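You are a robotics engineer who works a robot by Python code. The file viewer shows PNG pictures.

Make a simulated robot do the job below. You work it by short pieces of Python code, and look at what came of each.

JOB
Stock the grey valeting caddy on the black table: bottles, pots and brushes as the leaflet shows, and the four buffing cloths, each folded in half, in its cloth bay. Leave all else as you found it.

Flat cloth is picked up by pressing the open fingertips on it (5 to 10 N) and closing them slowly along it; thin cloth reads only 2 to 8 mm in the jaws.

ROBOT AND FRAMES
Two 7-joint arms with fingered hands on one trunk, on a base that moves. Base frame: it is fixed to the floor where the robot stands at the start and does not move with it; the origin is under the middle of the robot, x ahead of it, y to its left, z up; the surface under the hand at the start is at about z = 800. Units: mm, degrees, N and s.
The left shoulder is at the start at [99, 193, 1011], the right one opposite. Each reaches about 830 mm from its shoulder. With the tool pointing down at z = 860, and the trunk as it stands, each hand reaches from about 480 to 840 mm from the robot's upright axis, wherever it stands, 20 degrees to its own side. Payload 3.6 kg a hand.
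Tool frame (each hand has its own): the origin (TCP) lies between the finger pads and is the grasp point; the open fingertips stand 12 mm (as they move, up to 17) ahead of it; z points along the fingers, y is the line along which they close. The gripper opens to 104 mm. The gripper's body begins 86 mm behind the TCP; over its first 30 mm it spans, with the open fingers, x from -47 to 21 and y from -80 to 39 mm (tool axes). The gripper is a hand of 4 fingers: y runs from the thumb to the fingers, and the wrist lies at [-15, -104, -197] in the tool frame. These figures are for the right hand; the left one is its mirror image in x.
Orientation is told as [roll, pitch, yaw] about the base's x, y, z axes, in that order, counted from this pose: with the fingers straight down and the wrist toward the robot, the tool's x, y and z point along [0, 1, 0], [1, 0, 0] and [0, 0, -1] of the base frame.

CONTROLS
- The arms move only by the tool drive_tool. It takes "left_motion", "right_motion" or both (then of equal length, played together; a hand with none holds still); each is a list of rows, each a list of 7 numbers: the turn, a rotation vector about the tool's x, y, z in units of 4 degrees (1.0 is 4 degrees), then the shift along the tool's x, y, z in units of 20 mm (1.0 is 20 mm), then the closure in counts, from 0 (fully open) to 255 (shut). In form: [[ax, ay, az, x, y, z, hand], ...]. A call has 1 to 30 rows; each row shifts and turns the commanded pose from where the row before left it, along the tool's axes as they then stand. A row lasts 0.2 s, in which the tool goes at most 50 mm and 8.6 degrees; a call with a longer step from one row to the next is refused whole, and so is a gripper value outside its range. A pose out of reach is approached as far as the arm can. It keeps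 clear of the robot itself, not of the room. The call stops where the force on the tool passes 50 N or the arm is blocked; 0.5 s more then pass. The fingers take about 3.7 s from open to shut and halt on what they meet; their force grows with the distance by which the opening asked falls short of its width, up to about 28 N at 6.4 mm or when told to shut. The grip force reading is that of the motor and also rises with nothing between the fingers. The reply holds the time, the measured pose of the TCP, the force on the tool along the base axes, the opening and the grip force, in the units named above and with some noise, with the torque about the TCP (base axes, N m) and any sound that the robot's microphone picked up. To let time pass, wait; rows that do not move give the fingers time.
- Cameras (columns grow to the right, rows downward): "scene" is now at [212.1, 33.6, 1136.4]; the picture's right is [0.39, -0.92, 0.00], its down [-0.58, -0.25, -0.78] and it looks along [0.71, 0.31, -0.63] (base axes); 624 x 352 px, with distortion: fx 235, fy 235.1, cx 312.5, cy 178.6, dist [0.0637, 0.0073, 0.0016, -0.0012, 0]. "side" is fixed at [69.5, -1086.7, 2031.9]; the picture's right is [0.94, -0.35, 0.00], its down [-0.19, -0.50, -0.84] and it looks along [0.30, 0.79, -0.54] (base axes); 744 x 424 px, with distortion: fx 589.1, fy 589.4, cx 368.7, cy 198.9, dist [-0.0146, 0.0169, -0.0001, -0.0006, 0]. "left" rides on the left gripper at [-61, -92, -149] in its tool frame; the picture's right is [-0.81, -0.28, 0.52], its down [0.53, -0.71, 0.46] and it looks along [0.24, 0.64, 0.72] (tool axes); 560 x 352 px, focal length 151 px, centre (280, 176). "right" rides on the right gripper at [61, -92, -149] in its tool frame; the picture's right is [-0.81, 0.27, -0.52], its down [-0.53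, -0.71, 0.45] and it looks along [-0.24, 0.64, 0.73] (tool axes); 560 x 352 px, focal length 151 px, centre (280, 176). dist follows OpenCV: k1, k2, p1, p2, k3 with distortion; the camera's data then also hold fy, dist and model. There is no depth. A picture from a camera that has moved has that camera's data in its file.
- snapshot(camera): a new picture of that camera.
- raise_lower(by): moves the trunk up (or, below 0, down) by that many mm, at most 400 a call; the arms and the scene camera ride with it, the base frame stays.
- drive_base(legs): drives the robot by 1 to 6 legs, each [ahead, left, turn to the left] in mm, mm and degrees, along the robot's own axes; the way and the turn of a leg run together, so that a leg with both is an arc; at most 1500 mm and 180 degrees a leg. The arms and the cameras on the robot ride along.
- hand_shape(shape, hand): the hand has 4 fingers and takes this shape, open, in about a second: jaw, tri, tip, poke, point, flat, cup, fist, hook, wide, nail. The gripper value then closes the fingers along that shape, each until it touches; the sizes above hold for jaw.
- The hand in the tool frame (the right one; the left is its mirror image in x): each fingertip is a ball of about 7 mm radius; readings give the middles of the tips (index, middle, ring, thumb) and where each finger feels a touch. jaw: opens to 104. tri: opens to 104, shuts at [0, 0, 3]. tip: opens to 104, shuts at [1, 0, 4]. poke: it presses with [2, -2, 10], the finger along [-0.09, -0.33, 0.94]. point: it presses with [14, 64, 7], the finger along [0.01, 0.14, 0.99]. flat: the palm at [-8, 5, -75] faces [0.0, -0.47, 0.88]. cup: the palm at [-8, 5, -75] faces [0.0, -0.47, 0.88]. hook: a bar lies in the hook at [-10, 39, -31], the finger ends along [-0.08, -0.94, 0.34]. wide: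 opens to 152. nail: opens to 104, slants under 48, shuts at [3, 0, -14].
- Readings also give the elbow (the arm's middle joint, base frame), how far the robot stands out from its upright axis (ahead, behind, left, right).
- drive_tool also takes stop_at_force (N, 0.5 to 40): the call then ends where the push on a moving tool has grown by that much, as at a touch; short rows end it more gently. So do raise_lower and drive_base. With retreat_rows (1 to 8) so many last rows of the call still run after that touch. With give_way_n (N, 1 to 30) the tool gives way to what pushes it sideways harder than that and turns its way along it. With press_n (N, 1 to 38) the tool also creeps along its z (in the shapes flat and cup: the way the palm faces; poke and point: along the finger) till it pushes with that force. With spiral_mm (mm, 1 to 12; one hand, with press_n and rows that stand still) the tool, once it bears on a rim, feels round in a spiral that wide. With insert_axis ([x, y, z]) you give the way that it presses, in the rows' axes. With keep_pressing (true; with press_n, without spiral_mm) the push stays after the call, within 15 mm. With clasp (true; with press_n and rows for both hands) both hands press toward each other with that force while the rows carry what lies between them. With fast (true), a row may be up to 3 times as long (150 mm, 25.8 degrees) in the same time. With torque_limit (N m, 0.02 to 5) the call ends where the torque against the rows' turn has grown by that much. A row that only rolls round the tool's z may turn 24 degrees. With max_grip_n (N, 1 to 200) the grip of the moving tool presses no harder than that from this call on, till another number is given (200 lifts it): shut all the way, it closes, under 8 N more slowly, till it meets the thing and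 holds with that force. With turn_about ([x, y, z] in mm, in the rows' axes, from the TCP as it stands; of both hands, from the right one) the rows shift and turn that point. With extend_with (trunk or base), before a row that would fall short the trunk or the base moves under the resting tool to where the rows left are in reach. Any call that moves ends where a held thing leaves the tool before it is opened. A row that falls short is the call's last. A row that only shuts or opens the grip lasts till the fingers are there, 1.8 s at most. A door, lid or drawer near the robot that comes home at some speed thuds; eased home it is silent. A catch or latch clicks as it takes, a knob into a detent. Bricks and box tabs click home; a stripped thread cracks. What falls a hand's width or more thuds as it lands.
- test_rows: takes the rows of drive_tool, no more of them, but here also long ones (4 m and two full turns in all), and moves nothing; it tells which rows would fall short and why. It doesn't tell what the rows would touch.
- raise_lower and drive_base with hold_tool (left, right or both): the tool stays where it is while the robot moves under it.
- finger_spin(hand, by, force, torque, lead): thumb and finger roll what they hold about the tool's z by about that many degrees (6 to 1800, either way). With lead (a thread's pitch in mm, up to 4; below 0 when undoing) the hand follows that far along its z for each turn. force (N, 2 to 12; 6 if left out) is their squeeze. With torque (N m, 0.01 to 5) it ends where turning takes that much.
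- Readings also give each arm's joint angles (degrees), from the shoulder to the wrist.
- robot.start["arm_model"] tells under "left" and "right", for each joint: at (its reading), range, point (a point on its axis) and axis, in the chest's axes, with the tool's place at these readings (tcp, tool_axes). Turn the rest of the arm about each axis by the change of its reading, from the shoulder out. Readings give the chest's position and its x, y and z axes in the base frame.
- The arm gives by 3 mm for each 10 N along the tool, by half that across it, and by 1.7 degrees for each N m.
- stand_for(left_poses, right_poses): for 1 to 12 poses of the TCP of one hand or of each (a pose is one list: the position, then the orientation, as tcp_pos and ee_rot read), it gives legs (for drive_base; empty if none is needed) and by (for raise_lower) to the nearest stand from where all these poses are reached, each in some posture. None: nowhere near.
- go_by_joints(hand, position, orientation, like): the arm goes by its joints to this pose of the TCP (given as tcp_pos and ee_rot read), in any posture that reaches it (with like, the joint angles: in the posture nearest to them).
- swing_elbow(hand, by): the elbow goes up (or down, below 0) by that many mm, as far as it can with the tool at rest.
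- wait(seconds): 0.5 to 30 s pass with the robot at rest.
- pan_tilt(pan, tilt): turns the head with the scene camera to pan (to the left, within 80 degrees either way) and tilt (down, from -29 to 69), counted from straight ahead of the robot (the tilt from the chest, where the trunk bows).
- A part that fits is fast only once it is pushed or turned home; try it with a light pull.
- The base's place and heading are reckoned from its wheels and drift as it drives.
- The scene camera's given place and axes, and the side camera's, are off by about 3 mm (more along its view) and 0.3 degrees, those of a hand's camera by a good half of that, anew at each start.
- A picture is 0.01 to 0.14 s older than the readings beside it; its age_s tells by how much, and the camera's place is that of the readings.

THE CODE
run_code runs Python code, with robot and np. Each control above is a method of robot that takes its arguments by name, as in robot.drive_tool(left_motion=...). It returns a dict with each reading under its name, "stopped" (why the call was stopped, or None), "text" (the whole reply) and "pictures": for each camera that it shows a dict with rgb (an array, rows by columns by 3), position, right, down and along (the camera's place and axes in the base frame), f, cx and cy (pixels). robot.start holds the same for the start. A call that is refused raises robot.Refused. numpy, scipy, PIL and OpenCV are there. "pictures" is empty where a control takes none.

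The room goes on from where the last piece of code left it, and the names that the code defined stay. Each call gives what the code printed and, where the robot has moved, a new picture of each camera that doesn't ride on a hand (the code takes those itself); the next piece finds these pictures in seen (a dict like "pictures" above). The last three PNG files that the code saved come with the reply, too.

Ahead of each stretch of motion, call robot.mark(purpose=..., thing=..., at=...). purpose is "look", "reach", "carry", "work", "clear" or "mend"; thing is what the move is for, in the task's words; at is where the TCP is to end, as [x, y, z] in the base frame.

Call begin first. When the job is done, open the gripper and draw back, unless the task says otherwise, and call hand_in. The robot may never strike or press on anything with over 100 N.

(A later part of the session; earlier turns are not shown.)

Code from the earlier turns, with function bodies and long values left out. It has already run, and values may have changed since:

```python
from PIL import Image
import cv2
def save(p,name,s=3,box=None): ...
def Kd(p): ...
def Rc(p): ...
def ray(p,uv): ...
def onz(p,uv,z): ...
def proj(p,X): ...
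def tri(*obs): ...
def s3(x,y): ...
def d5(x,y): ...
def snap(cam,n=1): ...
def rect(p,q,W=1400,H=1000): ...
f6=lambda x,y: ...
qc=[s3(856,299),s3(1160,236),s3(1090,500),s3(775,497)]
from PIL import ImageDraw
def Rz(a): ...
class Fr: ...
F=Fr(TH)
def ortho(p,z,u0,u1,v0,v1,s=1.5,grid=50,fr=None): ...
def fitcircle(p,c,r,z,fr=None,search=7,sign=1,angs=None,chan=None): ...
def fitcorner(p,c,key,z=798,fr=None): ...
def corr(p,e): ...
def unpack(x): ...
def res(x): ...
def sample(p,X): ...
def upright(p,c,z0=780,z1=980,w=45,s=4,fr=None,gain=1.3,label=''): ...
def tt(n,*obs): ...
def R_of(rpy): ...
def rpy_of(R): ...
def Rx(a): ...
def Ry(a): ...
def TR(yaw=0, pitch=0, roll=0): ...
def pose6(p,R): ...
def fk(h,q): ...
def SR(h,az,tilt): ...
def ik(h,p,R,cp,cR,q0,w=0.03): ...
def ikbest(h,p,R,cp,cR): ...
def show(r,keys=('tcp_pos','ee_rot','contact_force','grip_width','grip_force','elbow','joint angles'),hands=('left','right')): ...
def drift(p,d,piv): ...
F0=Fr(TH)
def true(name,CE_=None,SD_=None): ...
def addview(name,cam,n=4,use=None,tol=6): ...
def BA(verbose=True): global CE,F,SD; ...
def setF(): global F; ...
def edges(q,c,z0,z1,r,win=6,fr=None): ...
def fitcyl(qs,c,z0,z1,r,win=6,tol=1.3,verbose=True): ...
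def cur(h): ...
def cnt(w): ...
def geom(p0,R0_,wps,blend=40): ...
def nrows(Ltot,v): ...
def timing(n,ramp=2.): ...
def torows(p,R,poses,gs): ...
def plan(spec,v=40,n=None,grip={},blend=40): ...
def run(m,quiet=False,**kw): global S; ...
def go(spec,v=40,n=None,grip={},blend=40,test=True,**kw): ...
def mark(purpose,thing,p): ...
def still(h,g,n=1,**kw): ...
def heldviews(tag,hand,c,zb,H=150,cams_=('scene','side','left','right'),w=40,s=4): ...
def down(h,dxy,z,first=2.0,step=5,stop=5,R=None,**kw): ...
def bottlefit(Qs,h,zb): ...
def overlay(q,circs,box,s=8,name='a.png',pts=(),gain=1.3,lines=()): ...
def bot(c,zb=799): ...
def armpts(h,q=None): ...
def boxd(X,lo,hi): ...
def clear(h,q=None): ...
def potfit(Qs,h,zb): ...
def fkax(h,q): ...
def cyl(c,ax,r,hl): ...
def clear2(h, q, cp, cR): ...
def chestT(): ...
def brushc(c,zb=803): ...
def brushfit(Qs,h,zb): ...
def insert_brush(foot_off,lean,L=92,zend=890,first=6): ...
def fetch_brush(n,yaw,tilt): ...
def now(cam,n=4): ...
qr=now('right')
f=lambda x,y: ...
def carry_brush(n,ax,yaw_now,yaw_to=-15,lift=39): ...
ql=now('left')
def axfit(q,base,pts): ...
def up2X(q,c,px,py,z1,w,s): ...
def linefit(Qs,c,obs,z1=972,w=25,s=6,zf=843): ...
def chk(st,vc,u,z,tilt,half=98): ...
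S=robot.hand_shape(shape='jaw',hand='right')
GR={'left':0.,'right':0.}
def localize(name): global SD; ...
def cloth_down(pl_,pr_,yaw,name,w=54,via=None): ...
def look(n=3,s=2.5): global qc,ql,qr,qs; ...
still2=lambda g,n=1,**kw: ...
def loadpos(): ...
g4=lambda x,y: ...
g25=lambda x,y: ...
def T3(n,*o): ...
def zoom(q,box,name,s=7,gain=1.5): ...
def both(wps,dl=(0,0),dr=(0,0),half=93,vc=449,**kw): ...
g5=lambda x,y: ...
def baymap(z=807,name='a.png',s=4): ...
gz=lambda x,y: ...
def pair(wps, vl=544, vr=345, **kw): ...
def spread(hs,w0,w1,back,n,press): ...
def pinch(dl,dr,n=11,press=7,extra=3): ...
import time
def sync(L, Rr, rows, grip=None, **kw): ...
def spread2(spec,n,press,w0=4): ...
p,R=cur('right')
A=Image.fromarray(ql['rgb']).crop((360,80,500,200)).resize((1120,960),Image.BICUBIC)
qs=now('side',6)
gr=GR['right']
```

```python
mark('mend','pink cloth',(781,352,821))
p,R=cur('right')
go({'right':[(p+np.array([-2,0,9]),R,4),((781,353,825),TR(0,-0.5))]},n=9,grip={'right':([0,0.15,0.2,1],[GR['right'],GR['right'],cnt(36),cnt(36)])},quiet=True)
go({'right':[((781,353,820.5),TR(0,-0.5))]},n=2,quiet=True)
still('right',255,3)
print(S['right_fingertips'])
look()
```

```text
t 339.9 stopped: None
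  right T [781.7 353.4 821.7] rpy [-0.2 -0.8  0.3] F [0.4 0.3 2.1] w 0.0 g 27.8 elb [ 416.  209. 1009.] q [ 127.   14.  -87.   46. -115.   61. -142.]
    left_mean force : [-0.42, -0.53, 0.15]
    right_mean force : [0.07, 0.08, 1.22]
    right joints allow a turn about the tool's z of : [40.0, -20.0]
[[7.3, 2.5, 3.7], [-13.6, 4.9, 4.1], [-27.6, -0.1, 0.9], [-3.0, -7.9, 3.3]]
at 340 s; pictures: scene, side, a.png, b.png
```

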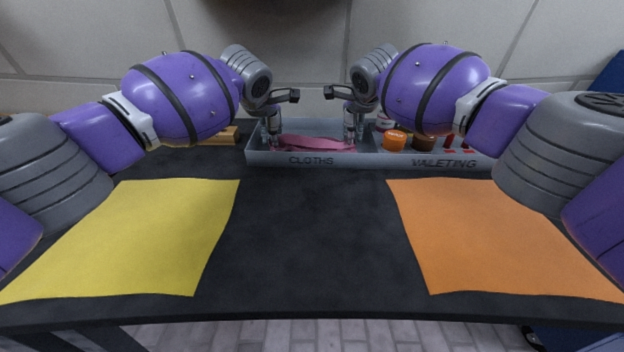

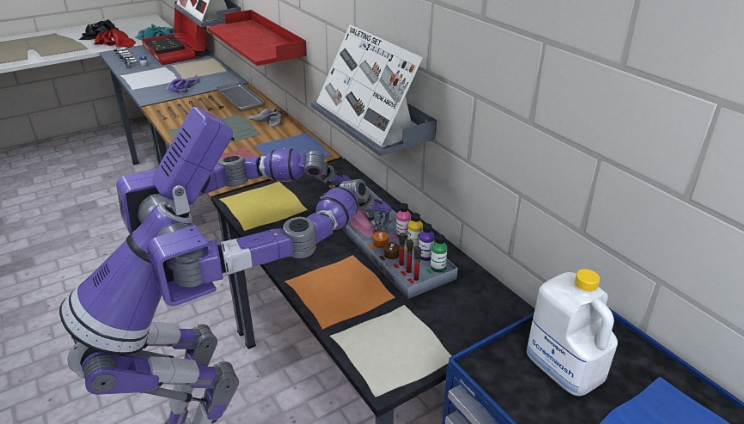

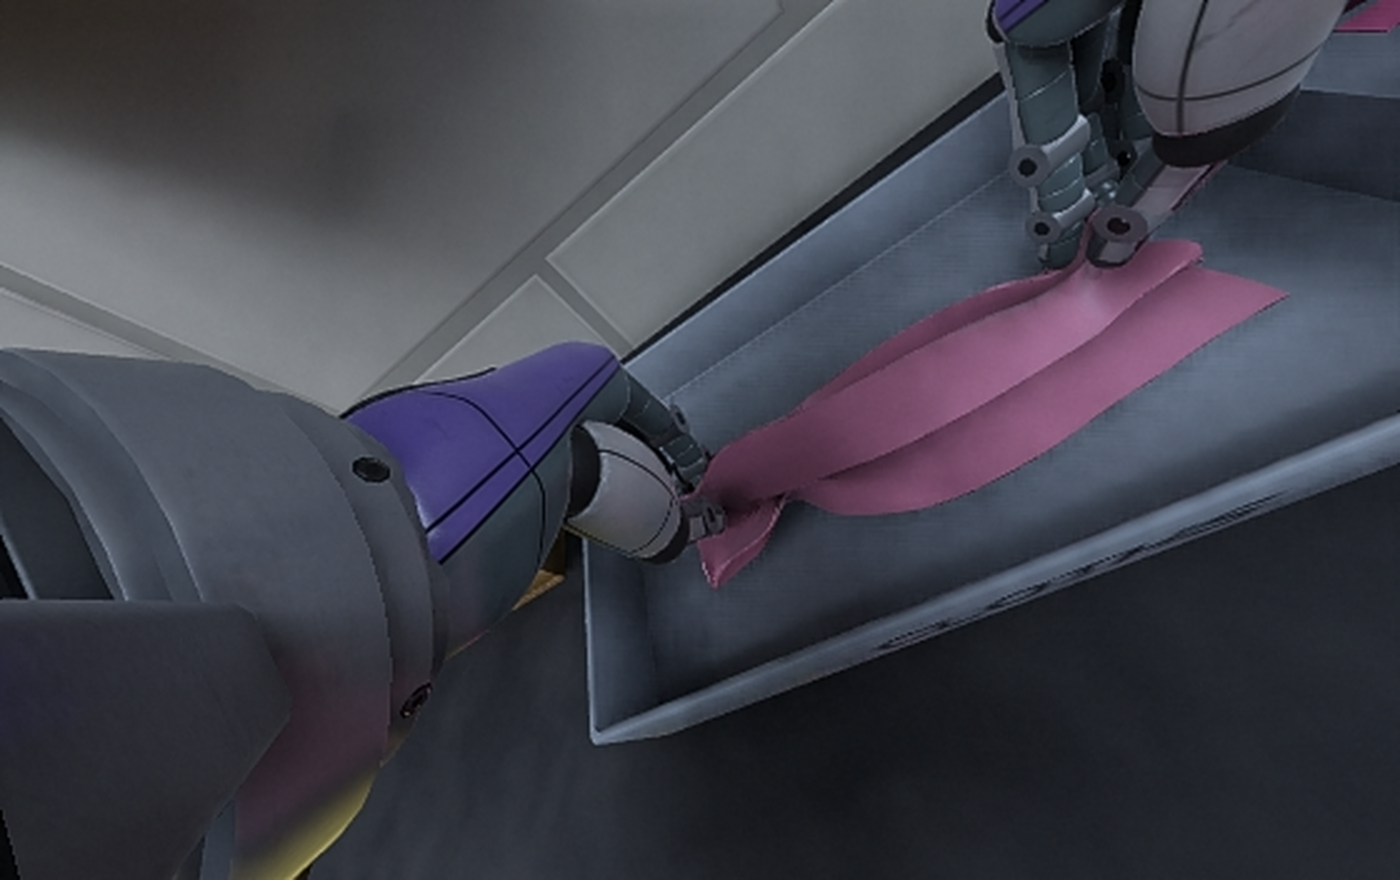

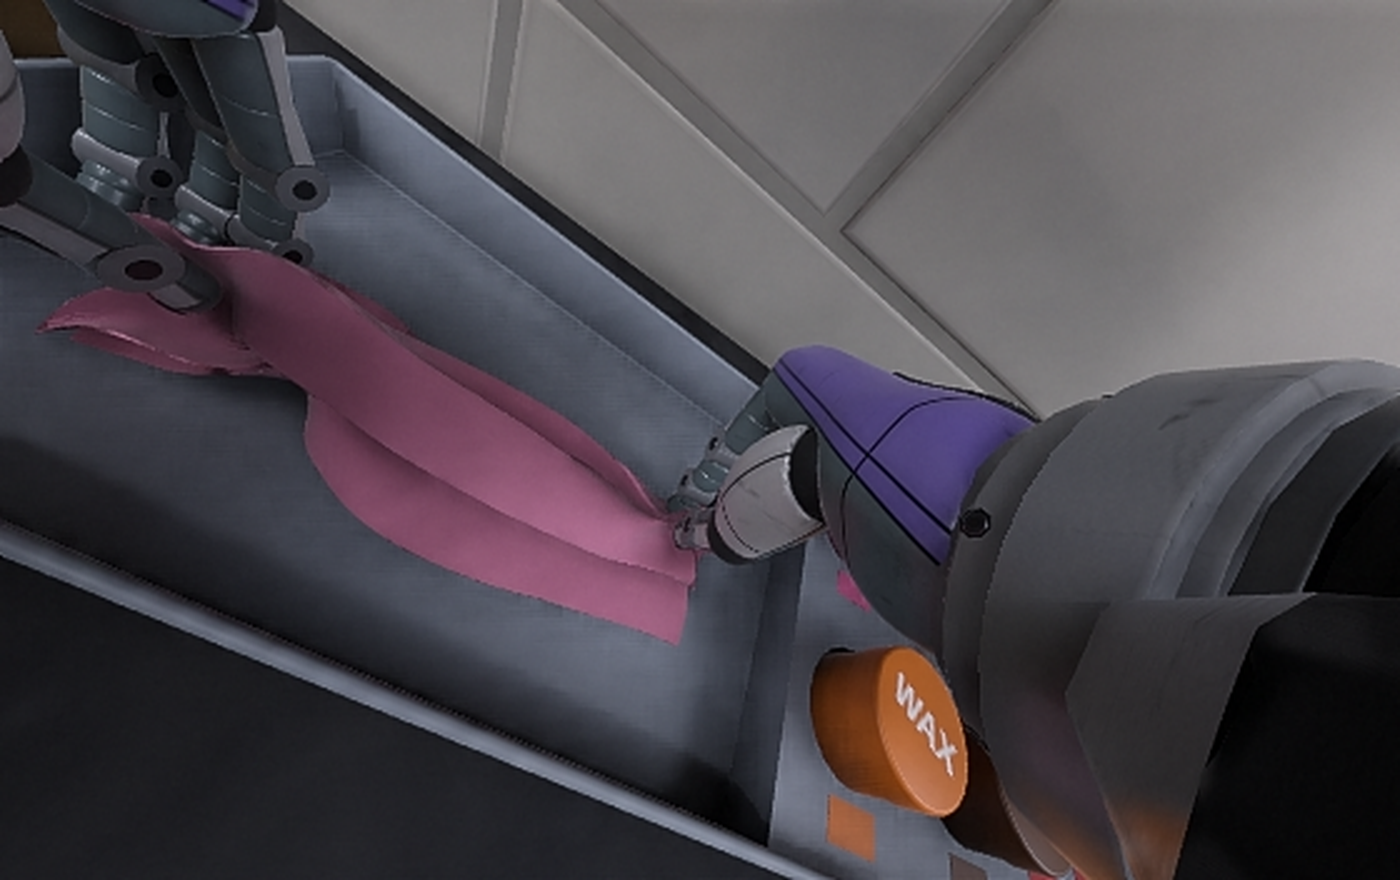

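```python
mark('mend','pink cloth',(640,450,985))
go({'left':[((755,547,900),TR(0,-3),40),((720,547,985),TR(0,-5),40),((640,547,990),TR(0,-3))],'right':[((770,353,900),TR(0,-3),40),((725,353,985),TR(0,-5),40),((640,353,990),TR(0,-3))]},v=22)
time.sleep(0.7)
look()
zoom(qc,(192,0,432,200),'c.png',4.5,1.3)
```

```text
t 343.8 stopped: None
  left T [639.3 547.1 991. ] rpy [-0.1 -3.1 -0.3] F [-0.6 -0.5 -0.4] w 2.9 g 28.4 elb [ 377.  782. 1063.] q [136.  32. -70.  91.  64. -92.  54.]
  right T [639.7 353.1 988.7] rpy [ 0.1 -3.  -0.3] F [-0.4 -0.  -0.6] w 0.0 g 28.3 elb [ 372.  109. 1093.] q [ 144.   33.  -82.   92. -110.   86. -121.]
    left joints allow a turn about the tool's z of : [100.0, -100.0]
    right joints allow a turn about the tool's z of : [100.0, -40.0]
at 344 s; pictures: scene, side, a.png, b.png, c.png
```

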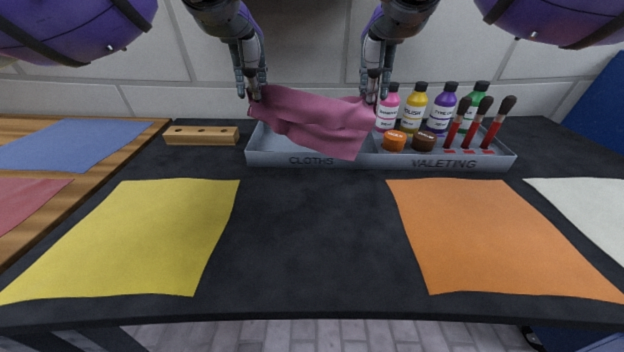

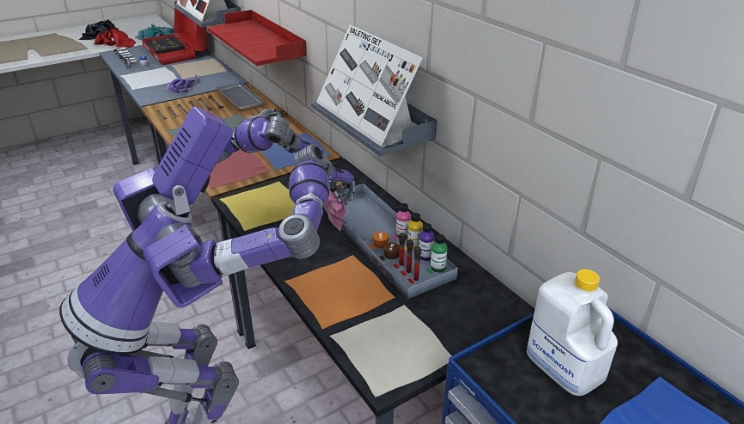

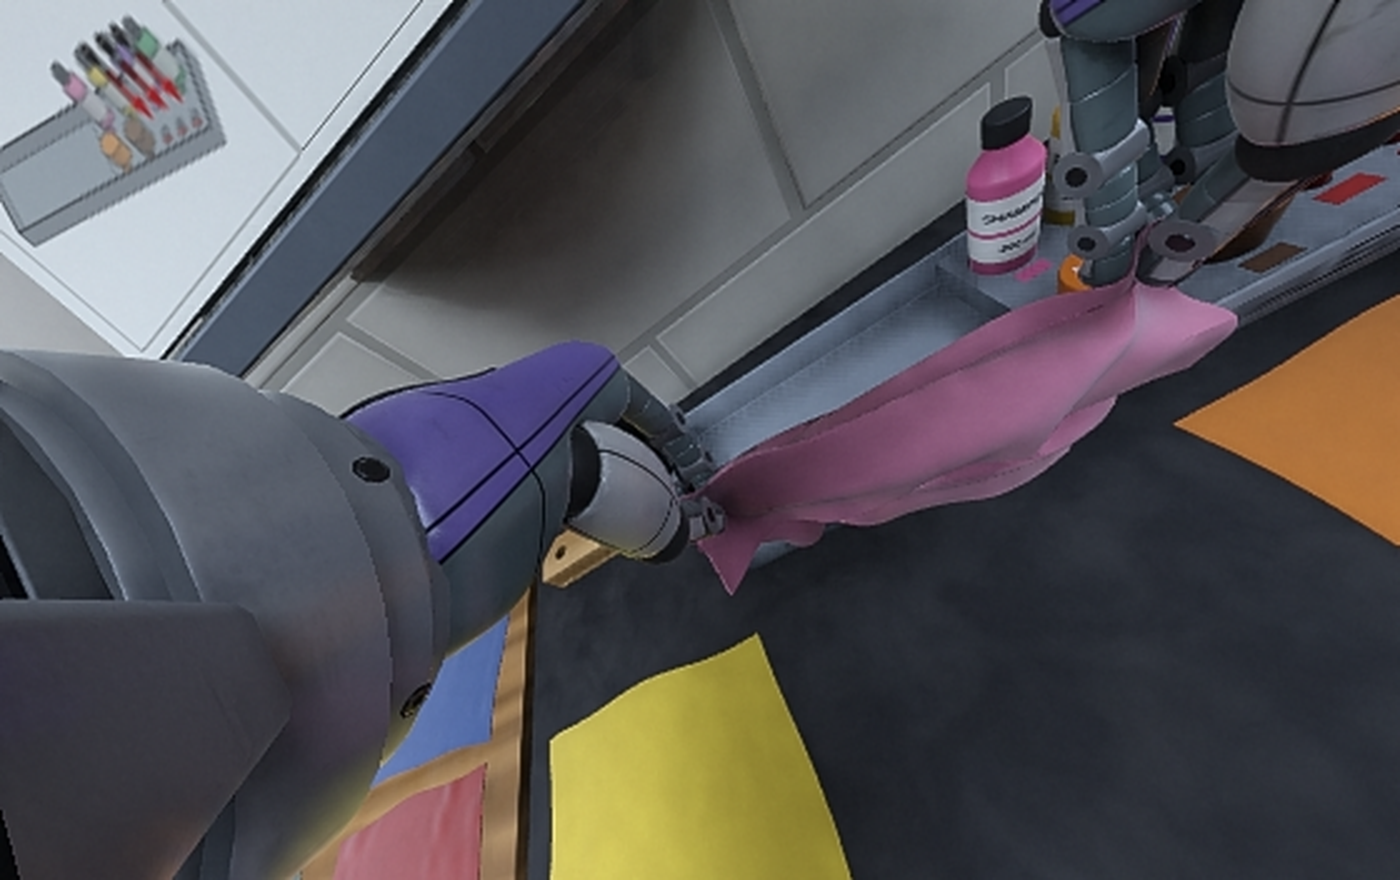

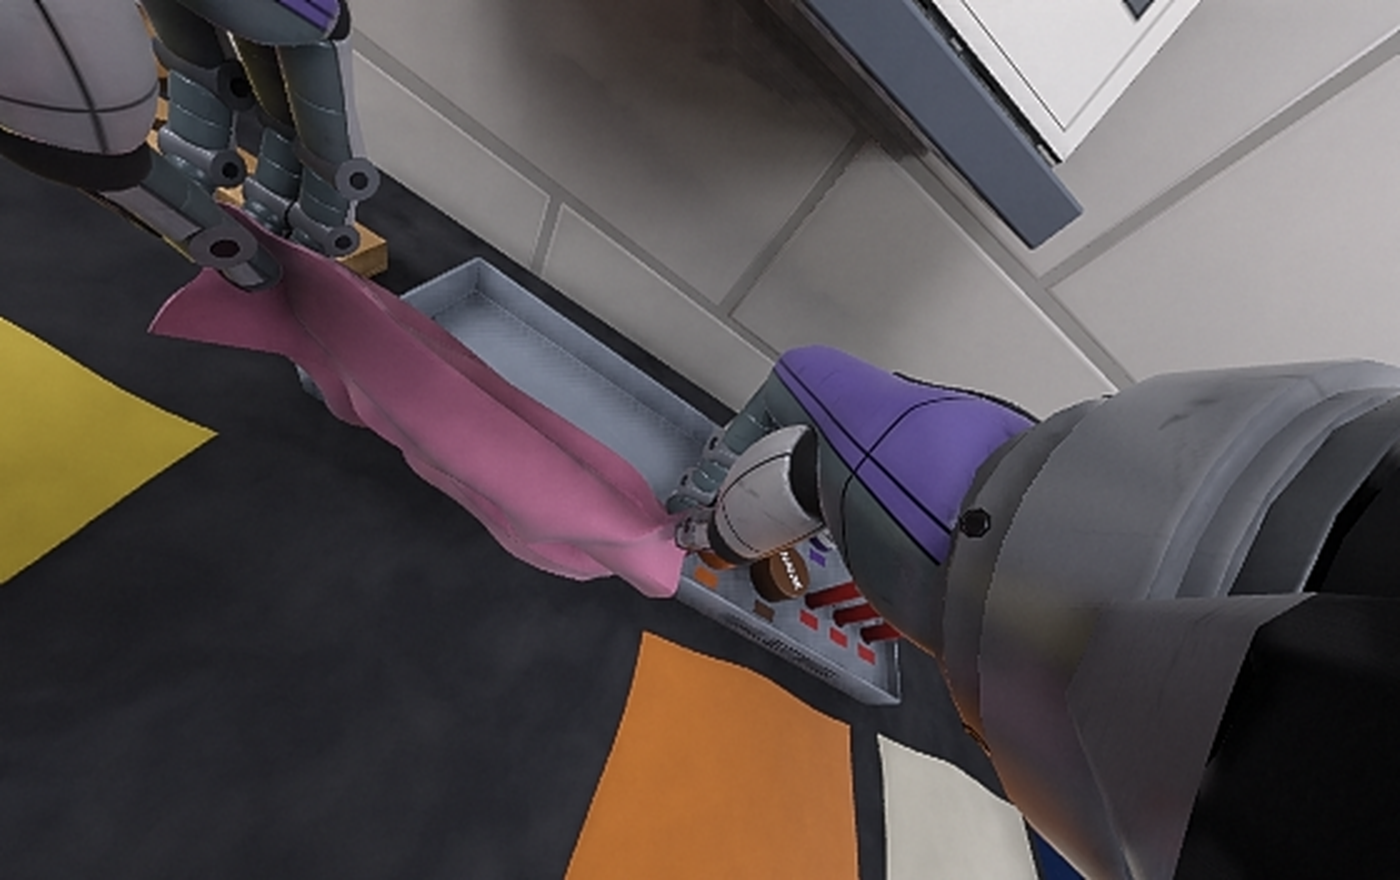

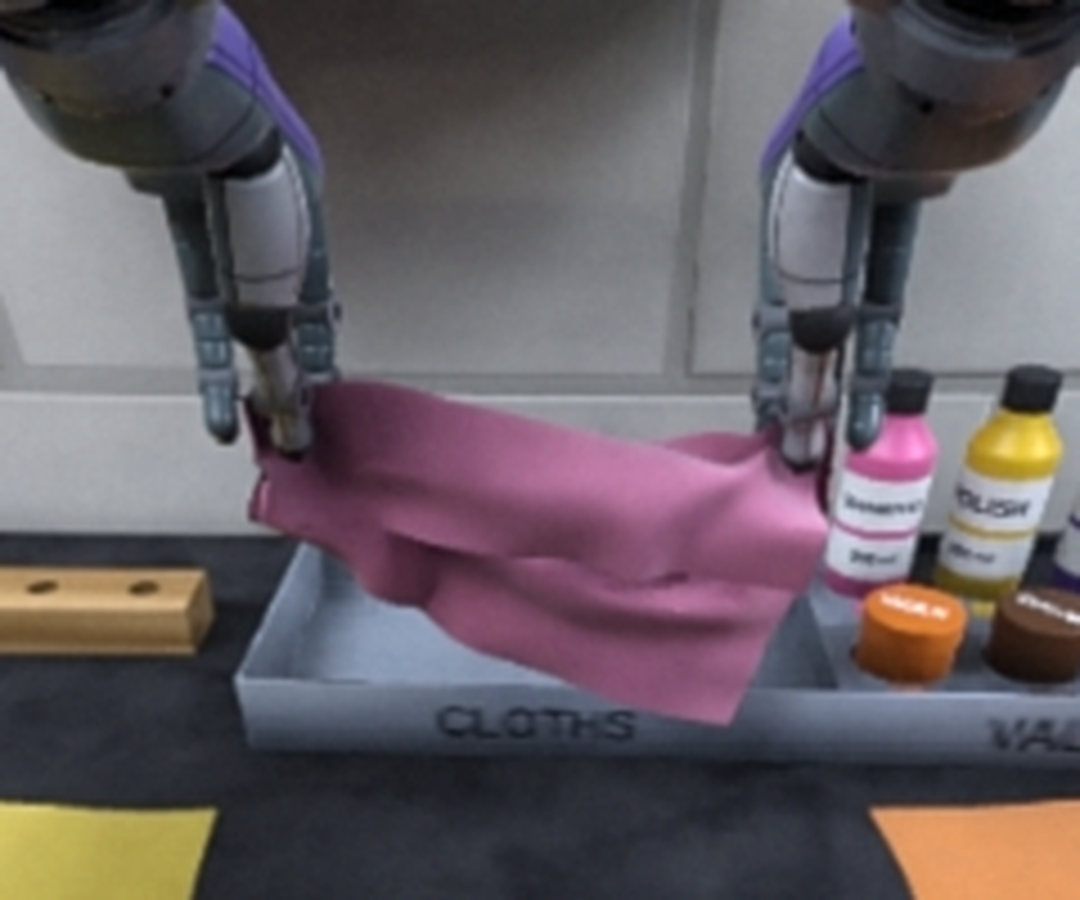

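```python
g45=lambda x,y:(192+(x+.5)/4.5-.5,(y+.5)/4.5-.5)
T3('leftflap',(ql,g25(731,596)),(qr,g25(148,331)),(qc,g45(252,518)))
print(F0.t(onz(qc,g45(730,724),860)) if False else '')
for n,(x,y) in {'BR':(730,724),'TR':(812,590),'crease?':(420,606)}.items():
    # intersect with plane u=645
    q=qc;uv=g45(x,y);K,d=Kd(q);xn=cv2.undistortPoints(np.array([[uv]],float),K,np.array(d))[0,0]
    r=Rc(q)@np.array([*xn,1]);o=F0.t(np.array(q['position']));r=F0.R.T@r
    print(n,o+r*(645-o[0])/r[0])
qs=now('side',8)
zoom(qs,(300,160,380,245),'a.png',11,1.2)
```

```text
leftflap [608.4 558.3 963.5] [array([-0.1,  0. ]), array([-2.5, -2.1]), array([1.1, 0.8])]

BR [645.  359.4 845.8]
TR [645.  331.7 916.6]
crease? [645.  503.8 908.4]
at 344 s; pictures: a.png
```

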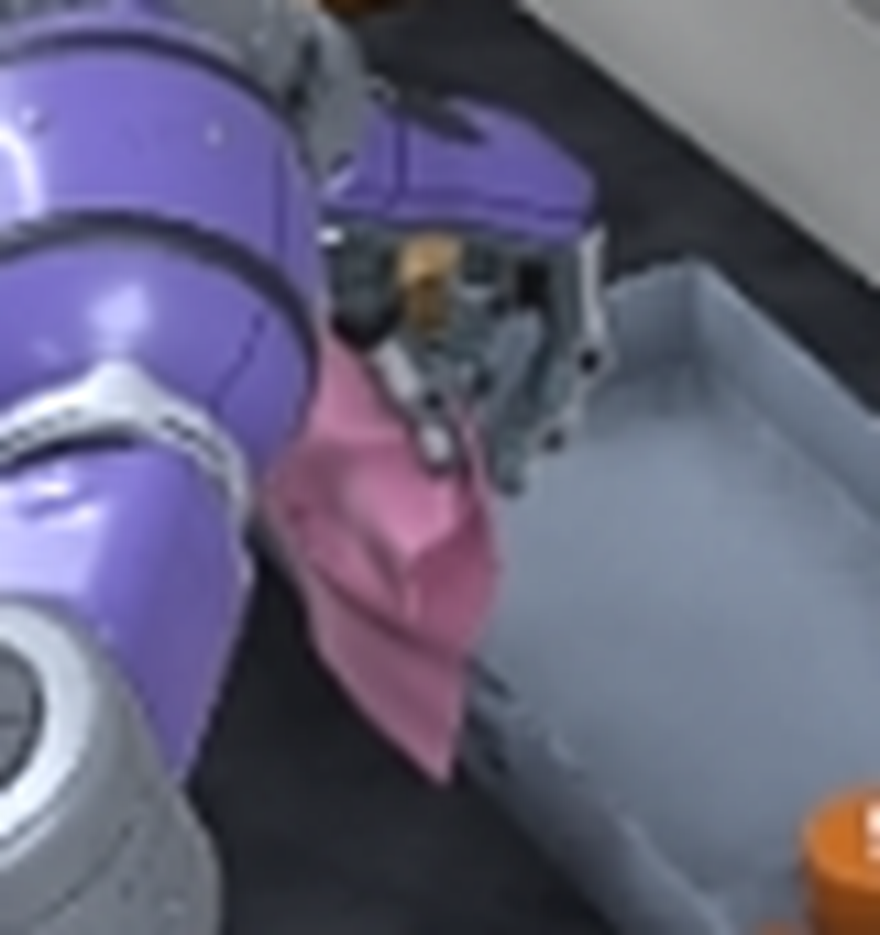

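```python
mark('mend','pink cloth',(598,547,820))
L=[((585,547,915),2),((568,547,858),1),((598,547,826),1.3)]
Rr=[((590,355,935),3),((572,356,895),3),((590,357,882),3)]
sync(L,Rr,[5,4,5])
still('left',255,6,press_n=5)
loadpos()
look()
```

```text
t 347.5 stopped: None
  left T [598.4 547.2 826.1] rpy [-0.  -1.4  0.3] F [-1.1 -0.5  0.6] w 2.9 g 28.0 elb [359. 817. 982.] q [120.  40. -78. 110.  51. -84.  68.]
  right T [590.1 357.1 882.3] rpy [ 0.1 -3.   0.2] F [-0.4  0.2 -0.8] w 0.0 g 28.1 elb [ 363.   77. 1043.] q [ 134.   40.  -86.  112. -120.   83. -107.]
    left joints allow a turn about the tool's z of : [150.0, -140.0]
    right joints allow a turn about the tool's z of : [160.0, -40.0]
t 348.9 stopped: None
  left T [597.9 547.1 823.8] rpy [-0.1 -1.4  0.3] F [-2.  -0.1  4.2] w 3.2 g 27.5 elb [359. 817. 980.] q [119.  40. -78. 110.  50. -84.  68.]
    left_mean force : [-1.58, -0.54, 3.24]
    right_mean force : [-0.29, 0.11, -0.5]
    left joints allow a turn about the tool's z of : [150.0, -140.0]
left load at du 16 dv 9 [[-8.2, 10.9, 4.1], [9.5, 8.7, 3.3], [27.5, 4.7, 1.3], [-2.1, -3.2, 1.8]] None
right load at du -142 dv 54 [[7.3, 2.5, 3.7], [-13.6, 4.9, 4.1], [-27.6, -0.1, 0.9], [-2.6, -6.6, 3.6]] None
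at 349 s; pictures: scene, side, a.png, b.png
```

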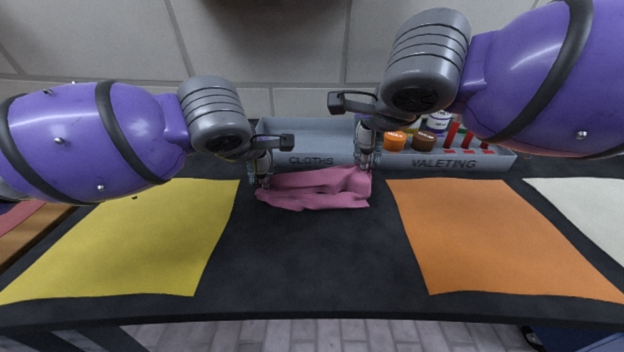

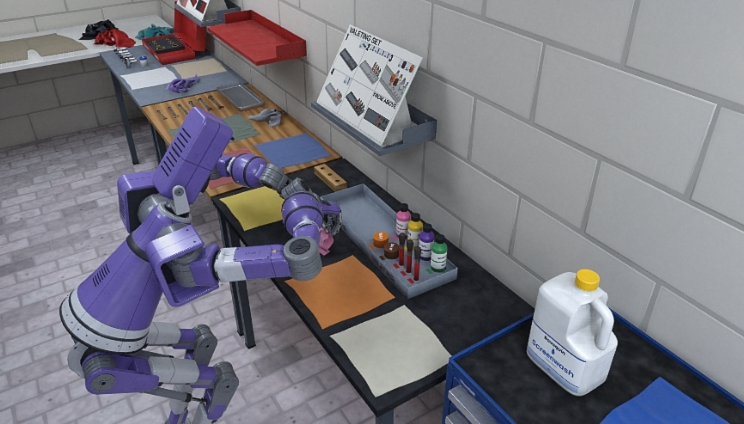

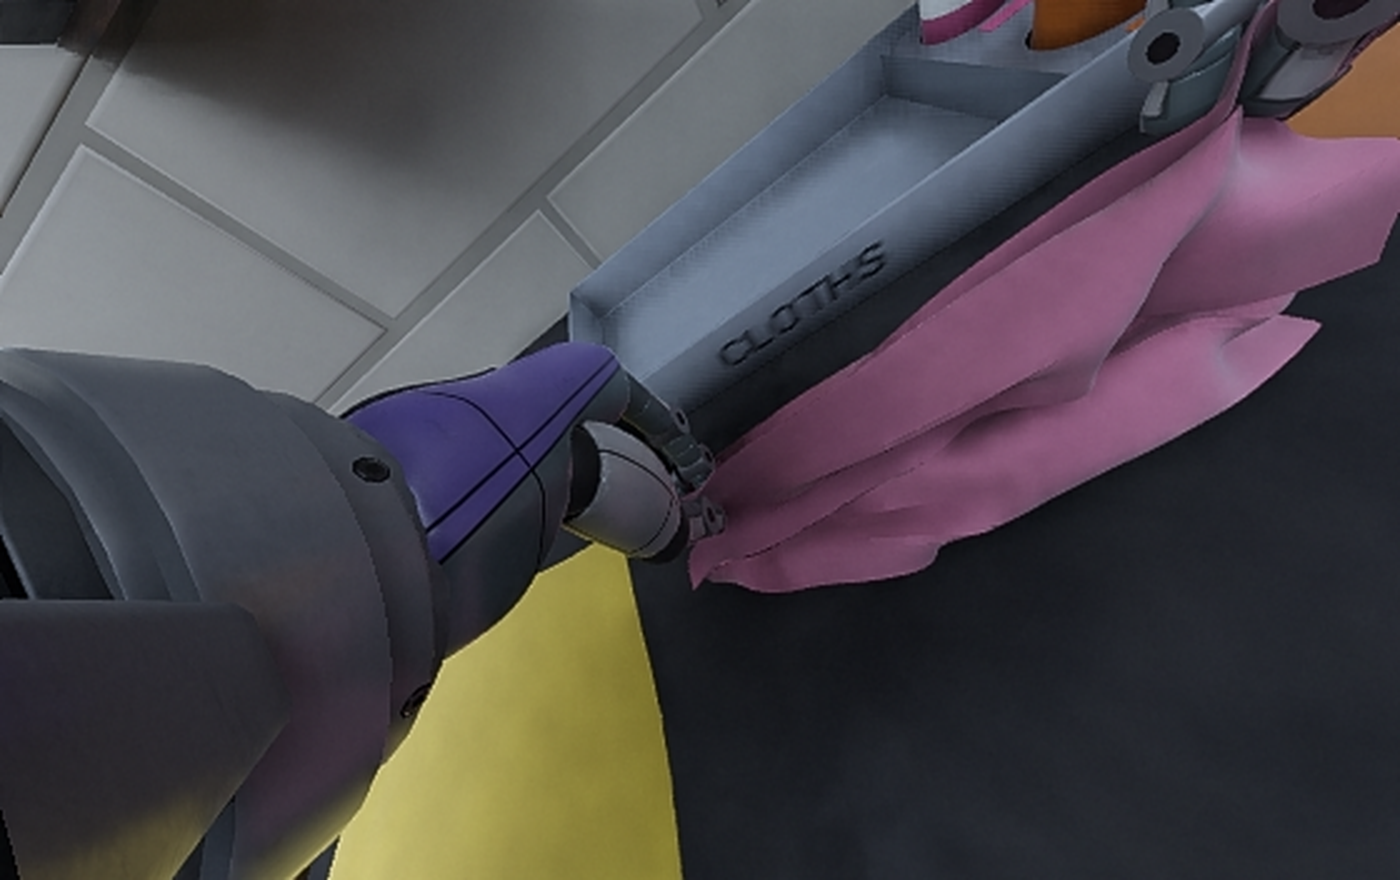

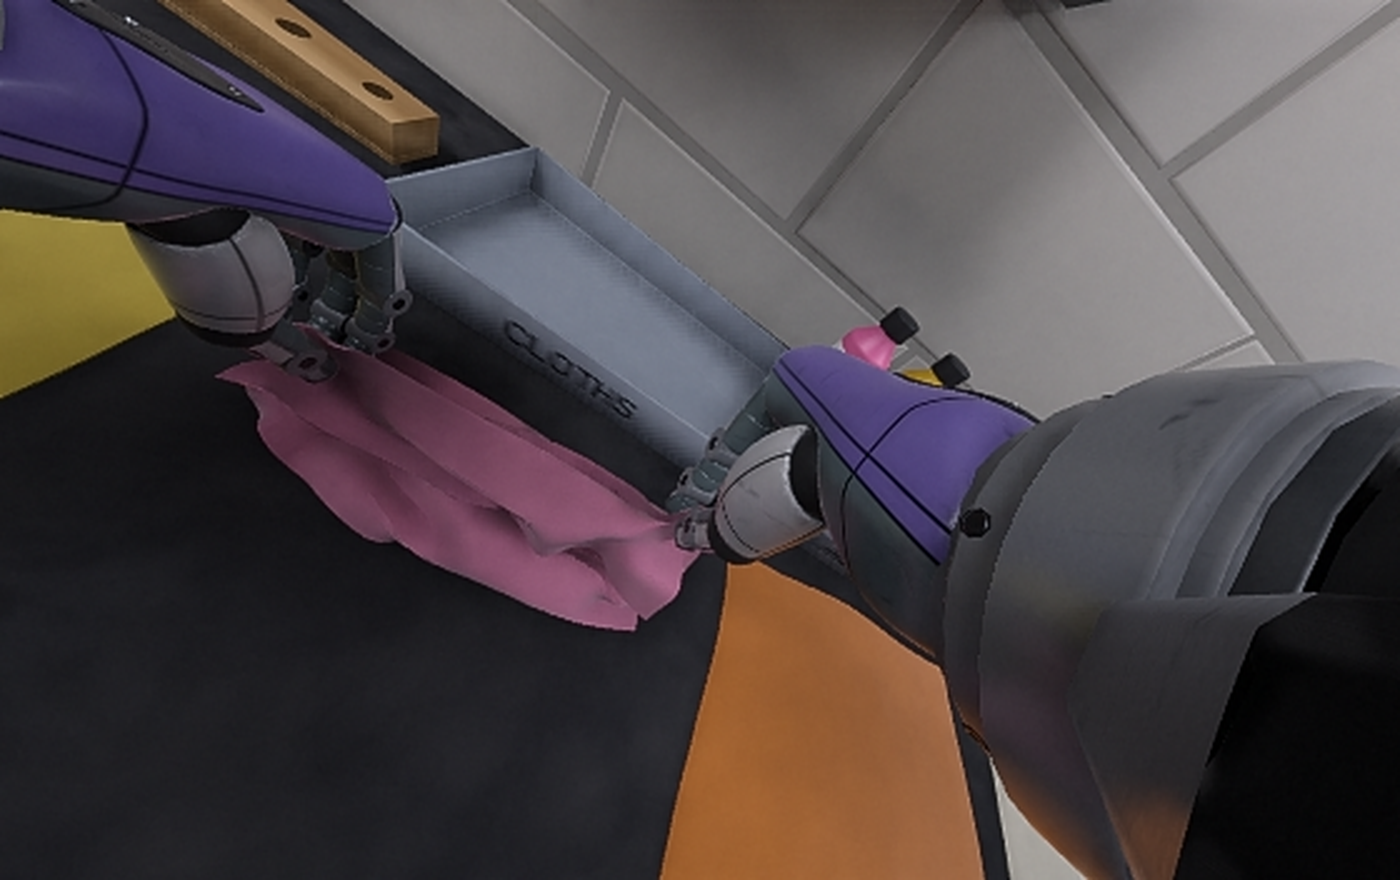

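```python
mark('mend','pink cloth',(568,547,820))
spread2({'left':(64,30)},14,4.5)
loadpos()
look()
def tmap(z=802,name='c.png',s=3,box=(400,690,290,620),cams=None):
    u0,u1,v0,v1=box;out=[]
    for q in (cams or (ql,qr)):
        im=ortho(q,z,u0,u1,v0,v1,s,grid=0,fr=F if cams else F0).astype(float)
        I=Image.fromarray(np.clip(im*1.5,0,255).astype(np.uint8));D=ImageDraw.Draw(I,'RGBA')
        for u in range(int(np.ceil(u0/20)*20),u1,20): D.line([(0,(u1-u)*s),((v1-v0)*s,(u1-u)*s)],fill=(0,255,255,60));D.text((2,(u1-u)*s),str(u),fill=(0,255,255,255))
        for v in range(int(np.ceil(v0/20)*20),v1,20): D.line([((v1-v)*s,0),((v1-v)*s,(u1-u0)*s)],fill=(0,255,255,60));D.text(((v1-v)*s+2,2),str(v),fill=(0,255,255,255))
        out.append(np.array(I))
    Image.fromarray(np.hstack(out)).save(name)
tmap(z=805)
```

```text
t 352.4 stopped: None
  left T [569.2 546.8 818.9] rpy [-0.  -1.4  0.3] F [-0.6 -0.3  0. ] w 62.3 g 0.1 elb [350. 827. 976.] q [118.  42. -78. 117.  49. -86.  72.]
    left_mean force : [-0.37, -0.34, -0.09]
    right_mean force : [-0.43, -0.1, -0.49]
    left joints allow a turn about the tool's z of : [210.0, -120.0]
left load at du inf dv inf [[-6.2, 38.0, 3.6], [10.4, 38.2, 3.2], [28.3, 38.0, 1.0], [0.1, -40.3, 3.2]] None
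right load at du -160 dv 49 [[7.3, 2.5, 3.7], [-13.6, 4.9, 4.1], [-27.6, -0.1, 0.9], [-2.6, -6.6, 3.6]] None
at 352 s; pictures: scene, side, a.png, b.png, c.png
```

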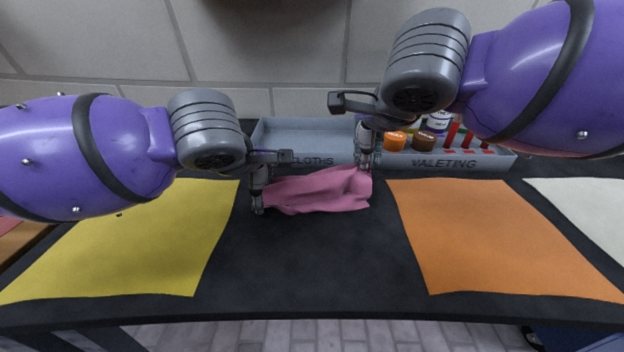

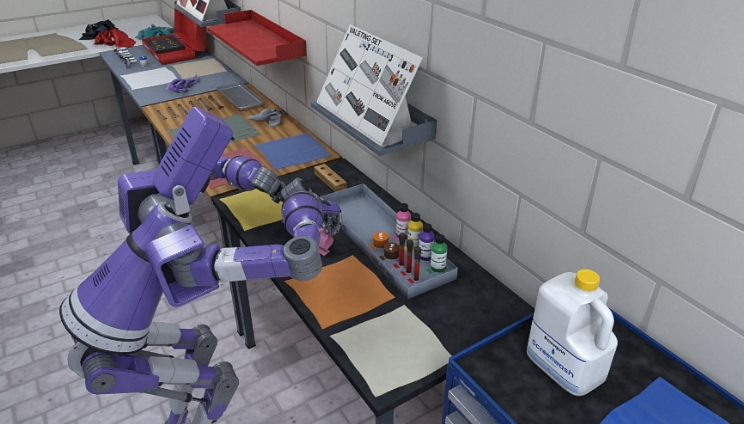

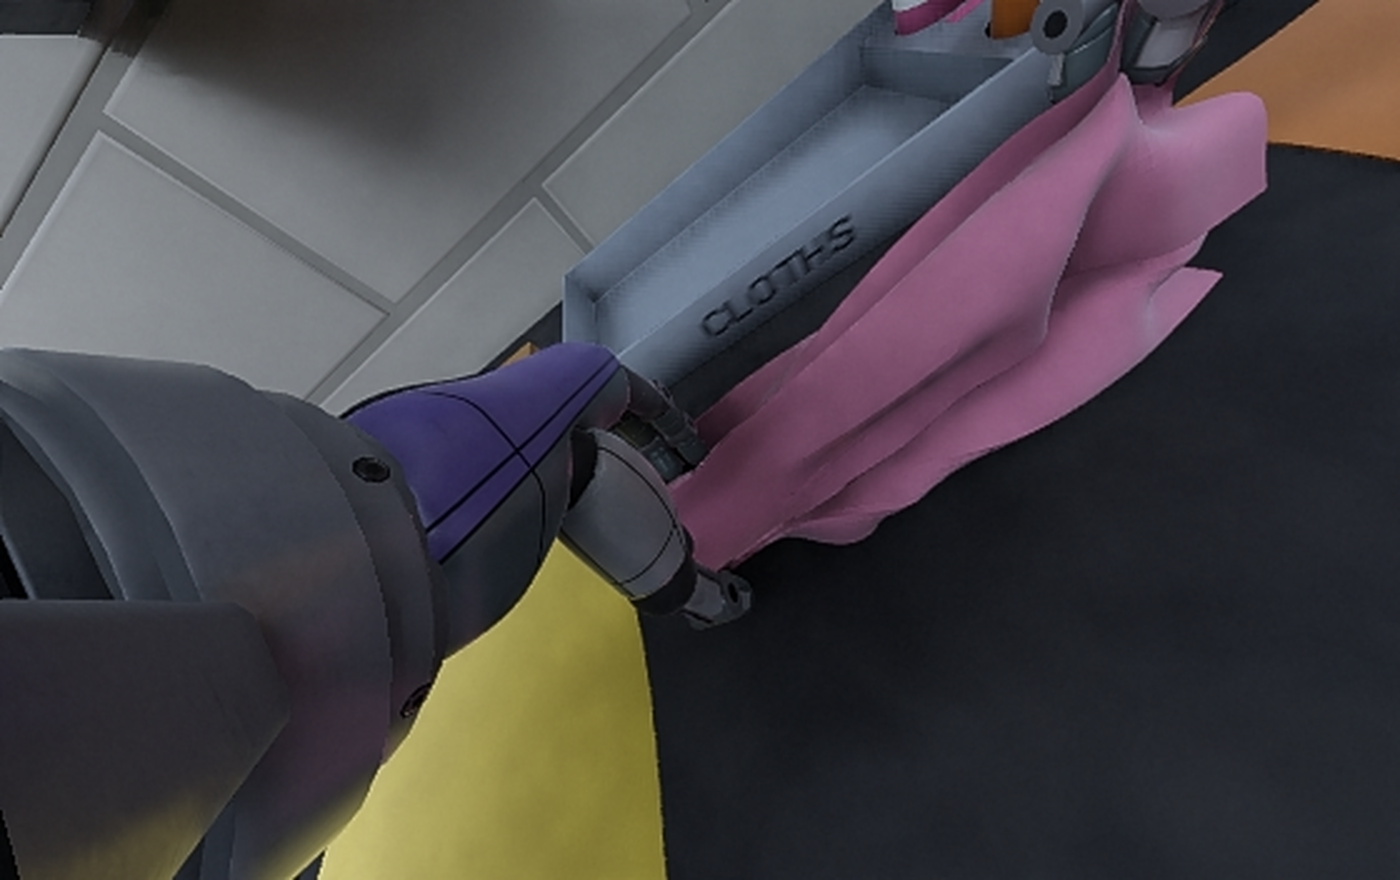

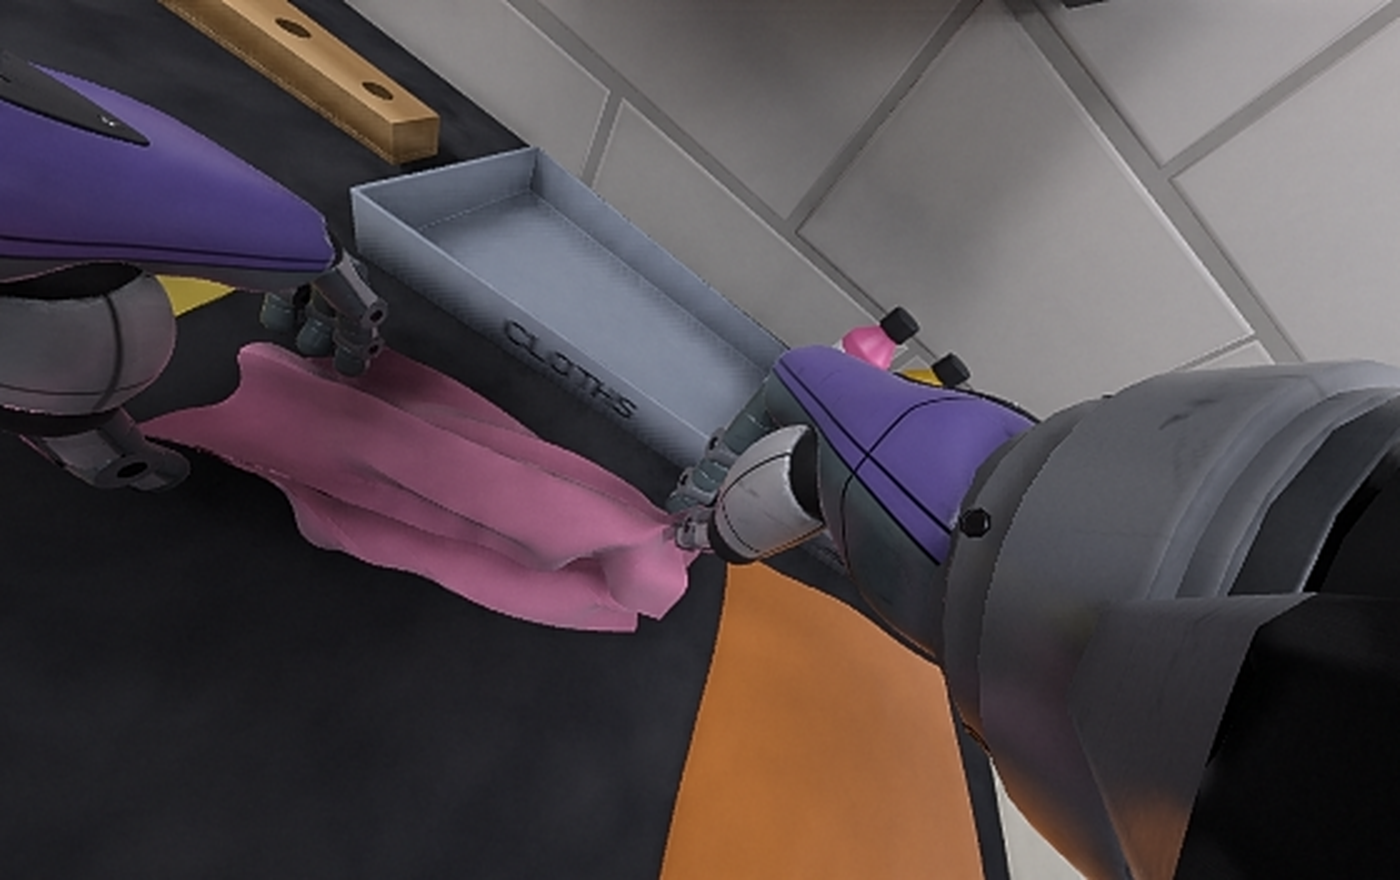

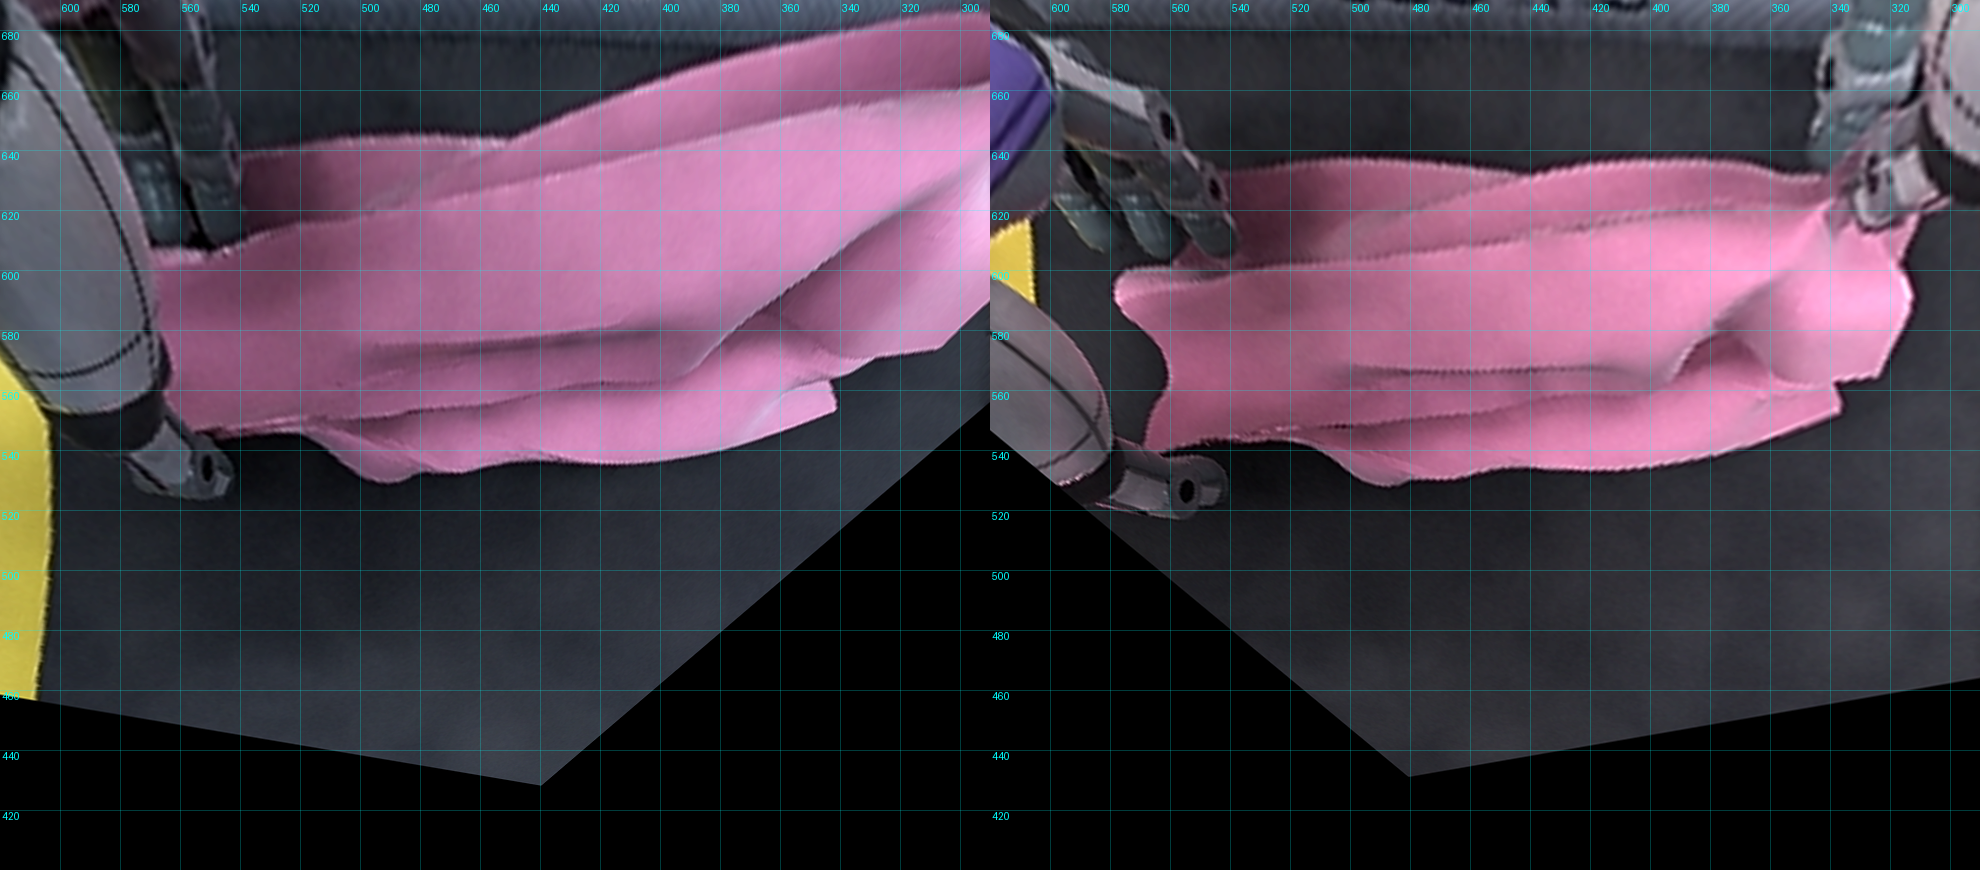

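```python
mark('mend','pink cloth',(532,547,820))
go({'left':[((575,547,832),TR(0,-5),6),((593,546,831),TR(0,-9),5),((593,546,823),TR(0,-9))]},v=10,quiet=True)
still('left',GR['left'],5,press_n=4)
loadpos()
p,R=cur('left')
go({'left':[(p+np.array([-60,0,0]),R)]},v=7,press_n=4)
look(); tmap(z=803)
```

```text
t 355.4 stopped: None
  left T [592.8 546.4 819.7] rpy [ 0.  -8.6 -0.1] F [-1.6 -0.2  4.7] w 62.6 g 0.1 elb [349. 827. 968.] q [116.  42. -79. 117.  40. -83.  73.]
    left_mean force : [-0.94, -0.47, 2.21]
    right_mean force : [-0.43, -0.14, -0.45]
    left joints allow a turn about the tool's z of : [220.0, -110.0]
left load at du -20 dv 8 [[-6.2, 38.0, 3.6], [10.8, 39.1, 4.1], [28.3, 38.0, 1.0], [-0.5, -39.7, 2.9]] None
right load at du -140 dv 3 [[7.3, 2.5, 3.7], [-13.6, 4.9, 4.1], [-27.6, -0.1, 0.9], [-2.6, -6.6, 3.6]] None
t 358.1 stopped: None
  left T [532.8 546.1 819. ] rpy [ 0.  -8.6 -0.1] F [-4.7 -0.1  6.6] w 57.1 g 7.6 elb [336. 842. 962.] q [114.  45. -78. 130.  39. -90.  79.]
    left joints allow a turn about the tool's z of : [240.0, -70.0]
at 359 s; pictures: scene, side, a.png, b.png, c.png
```

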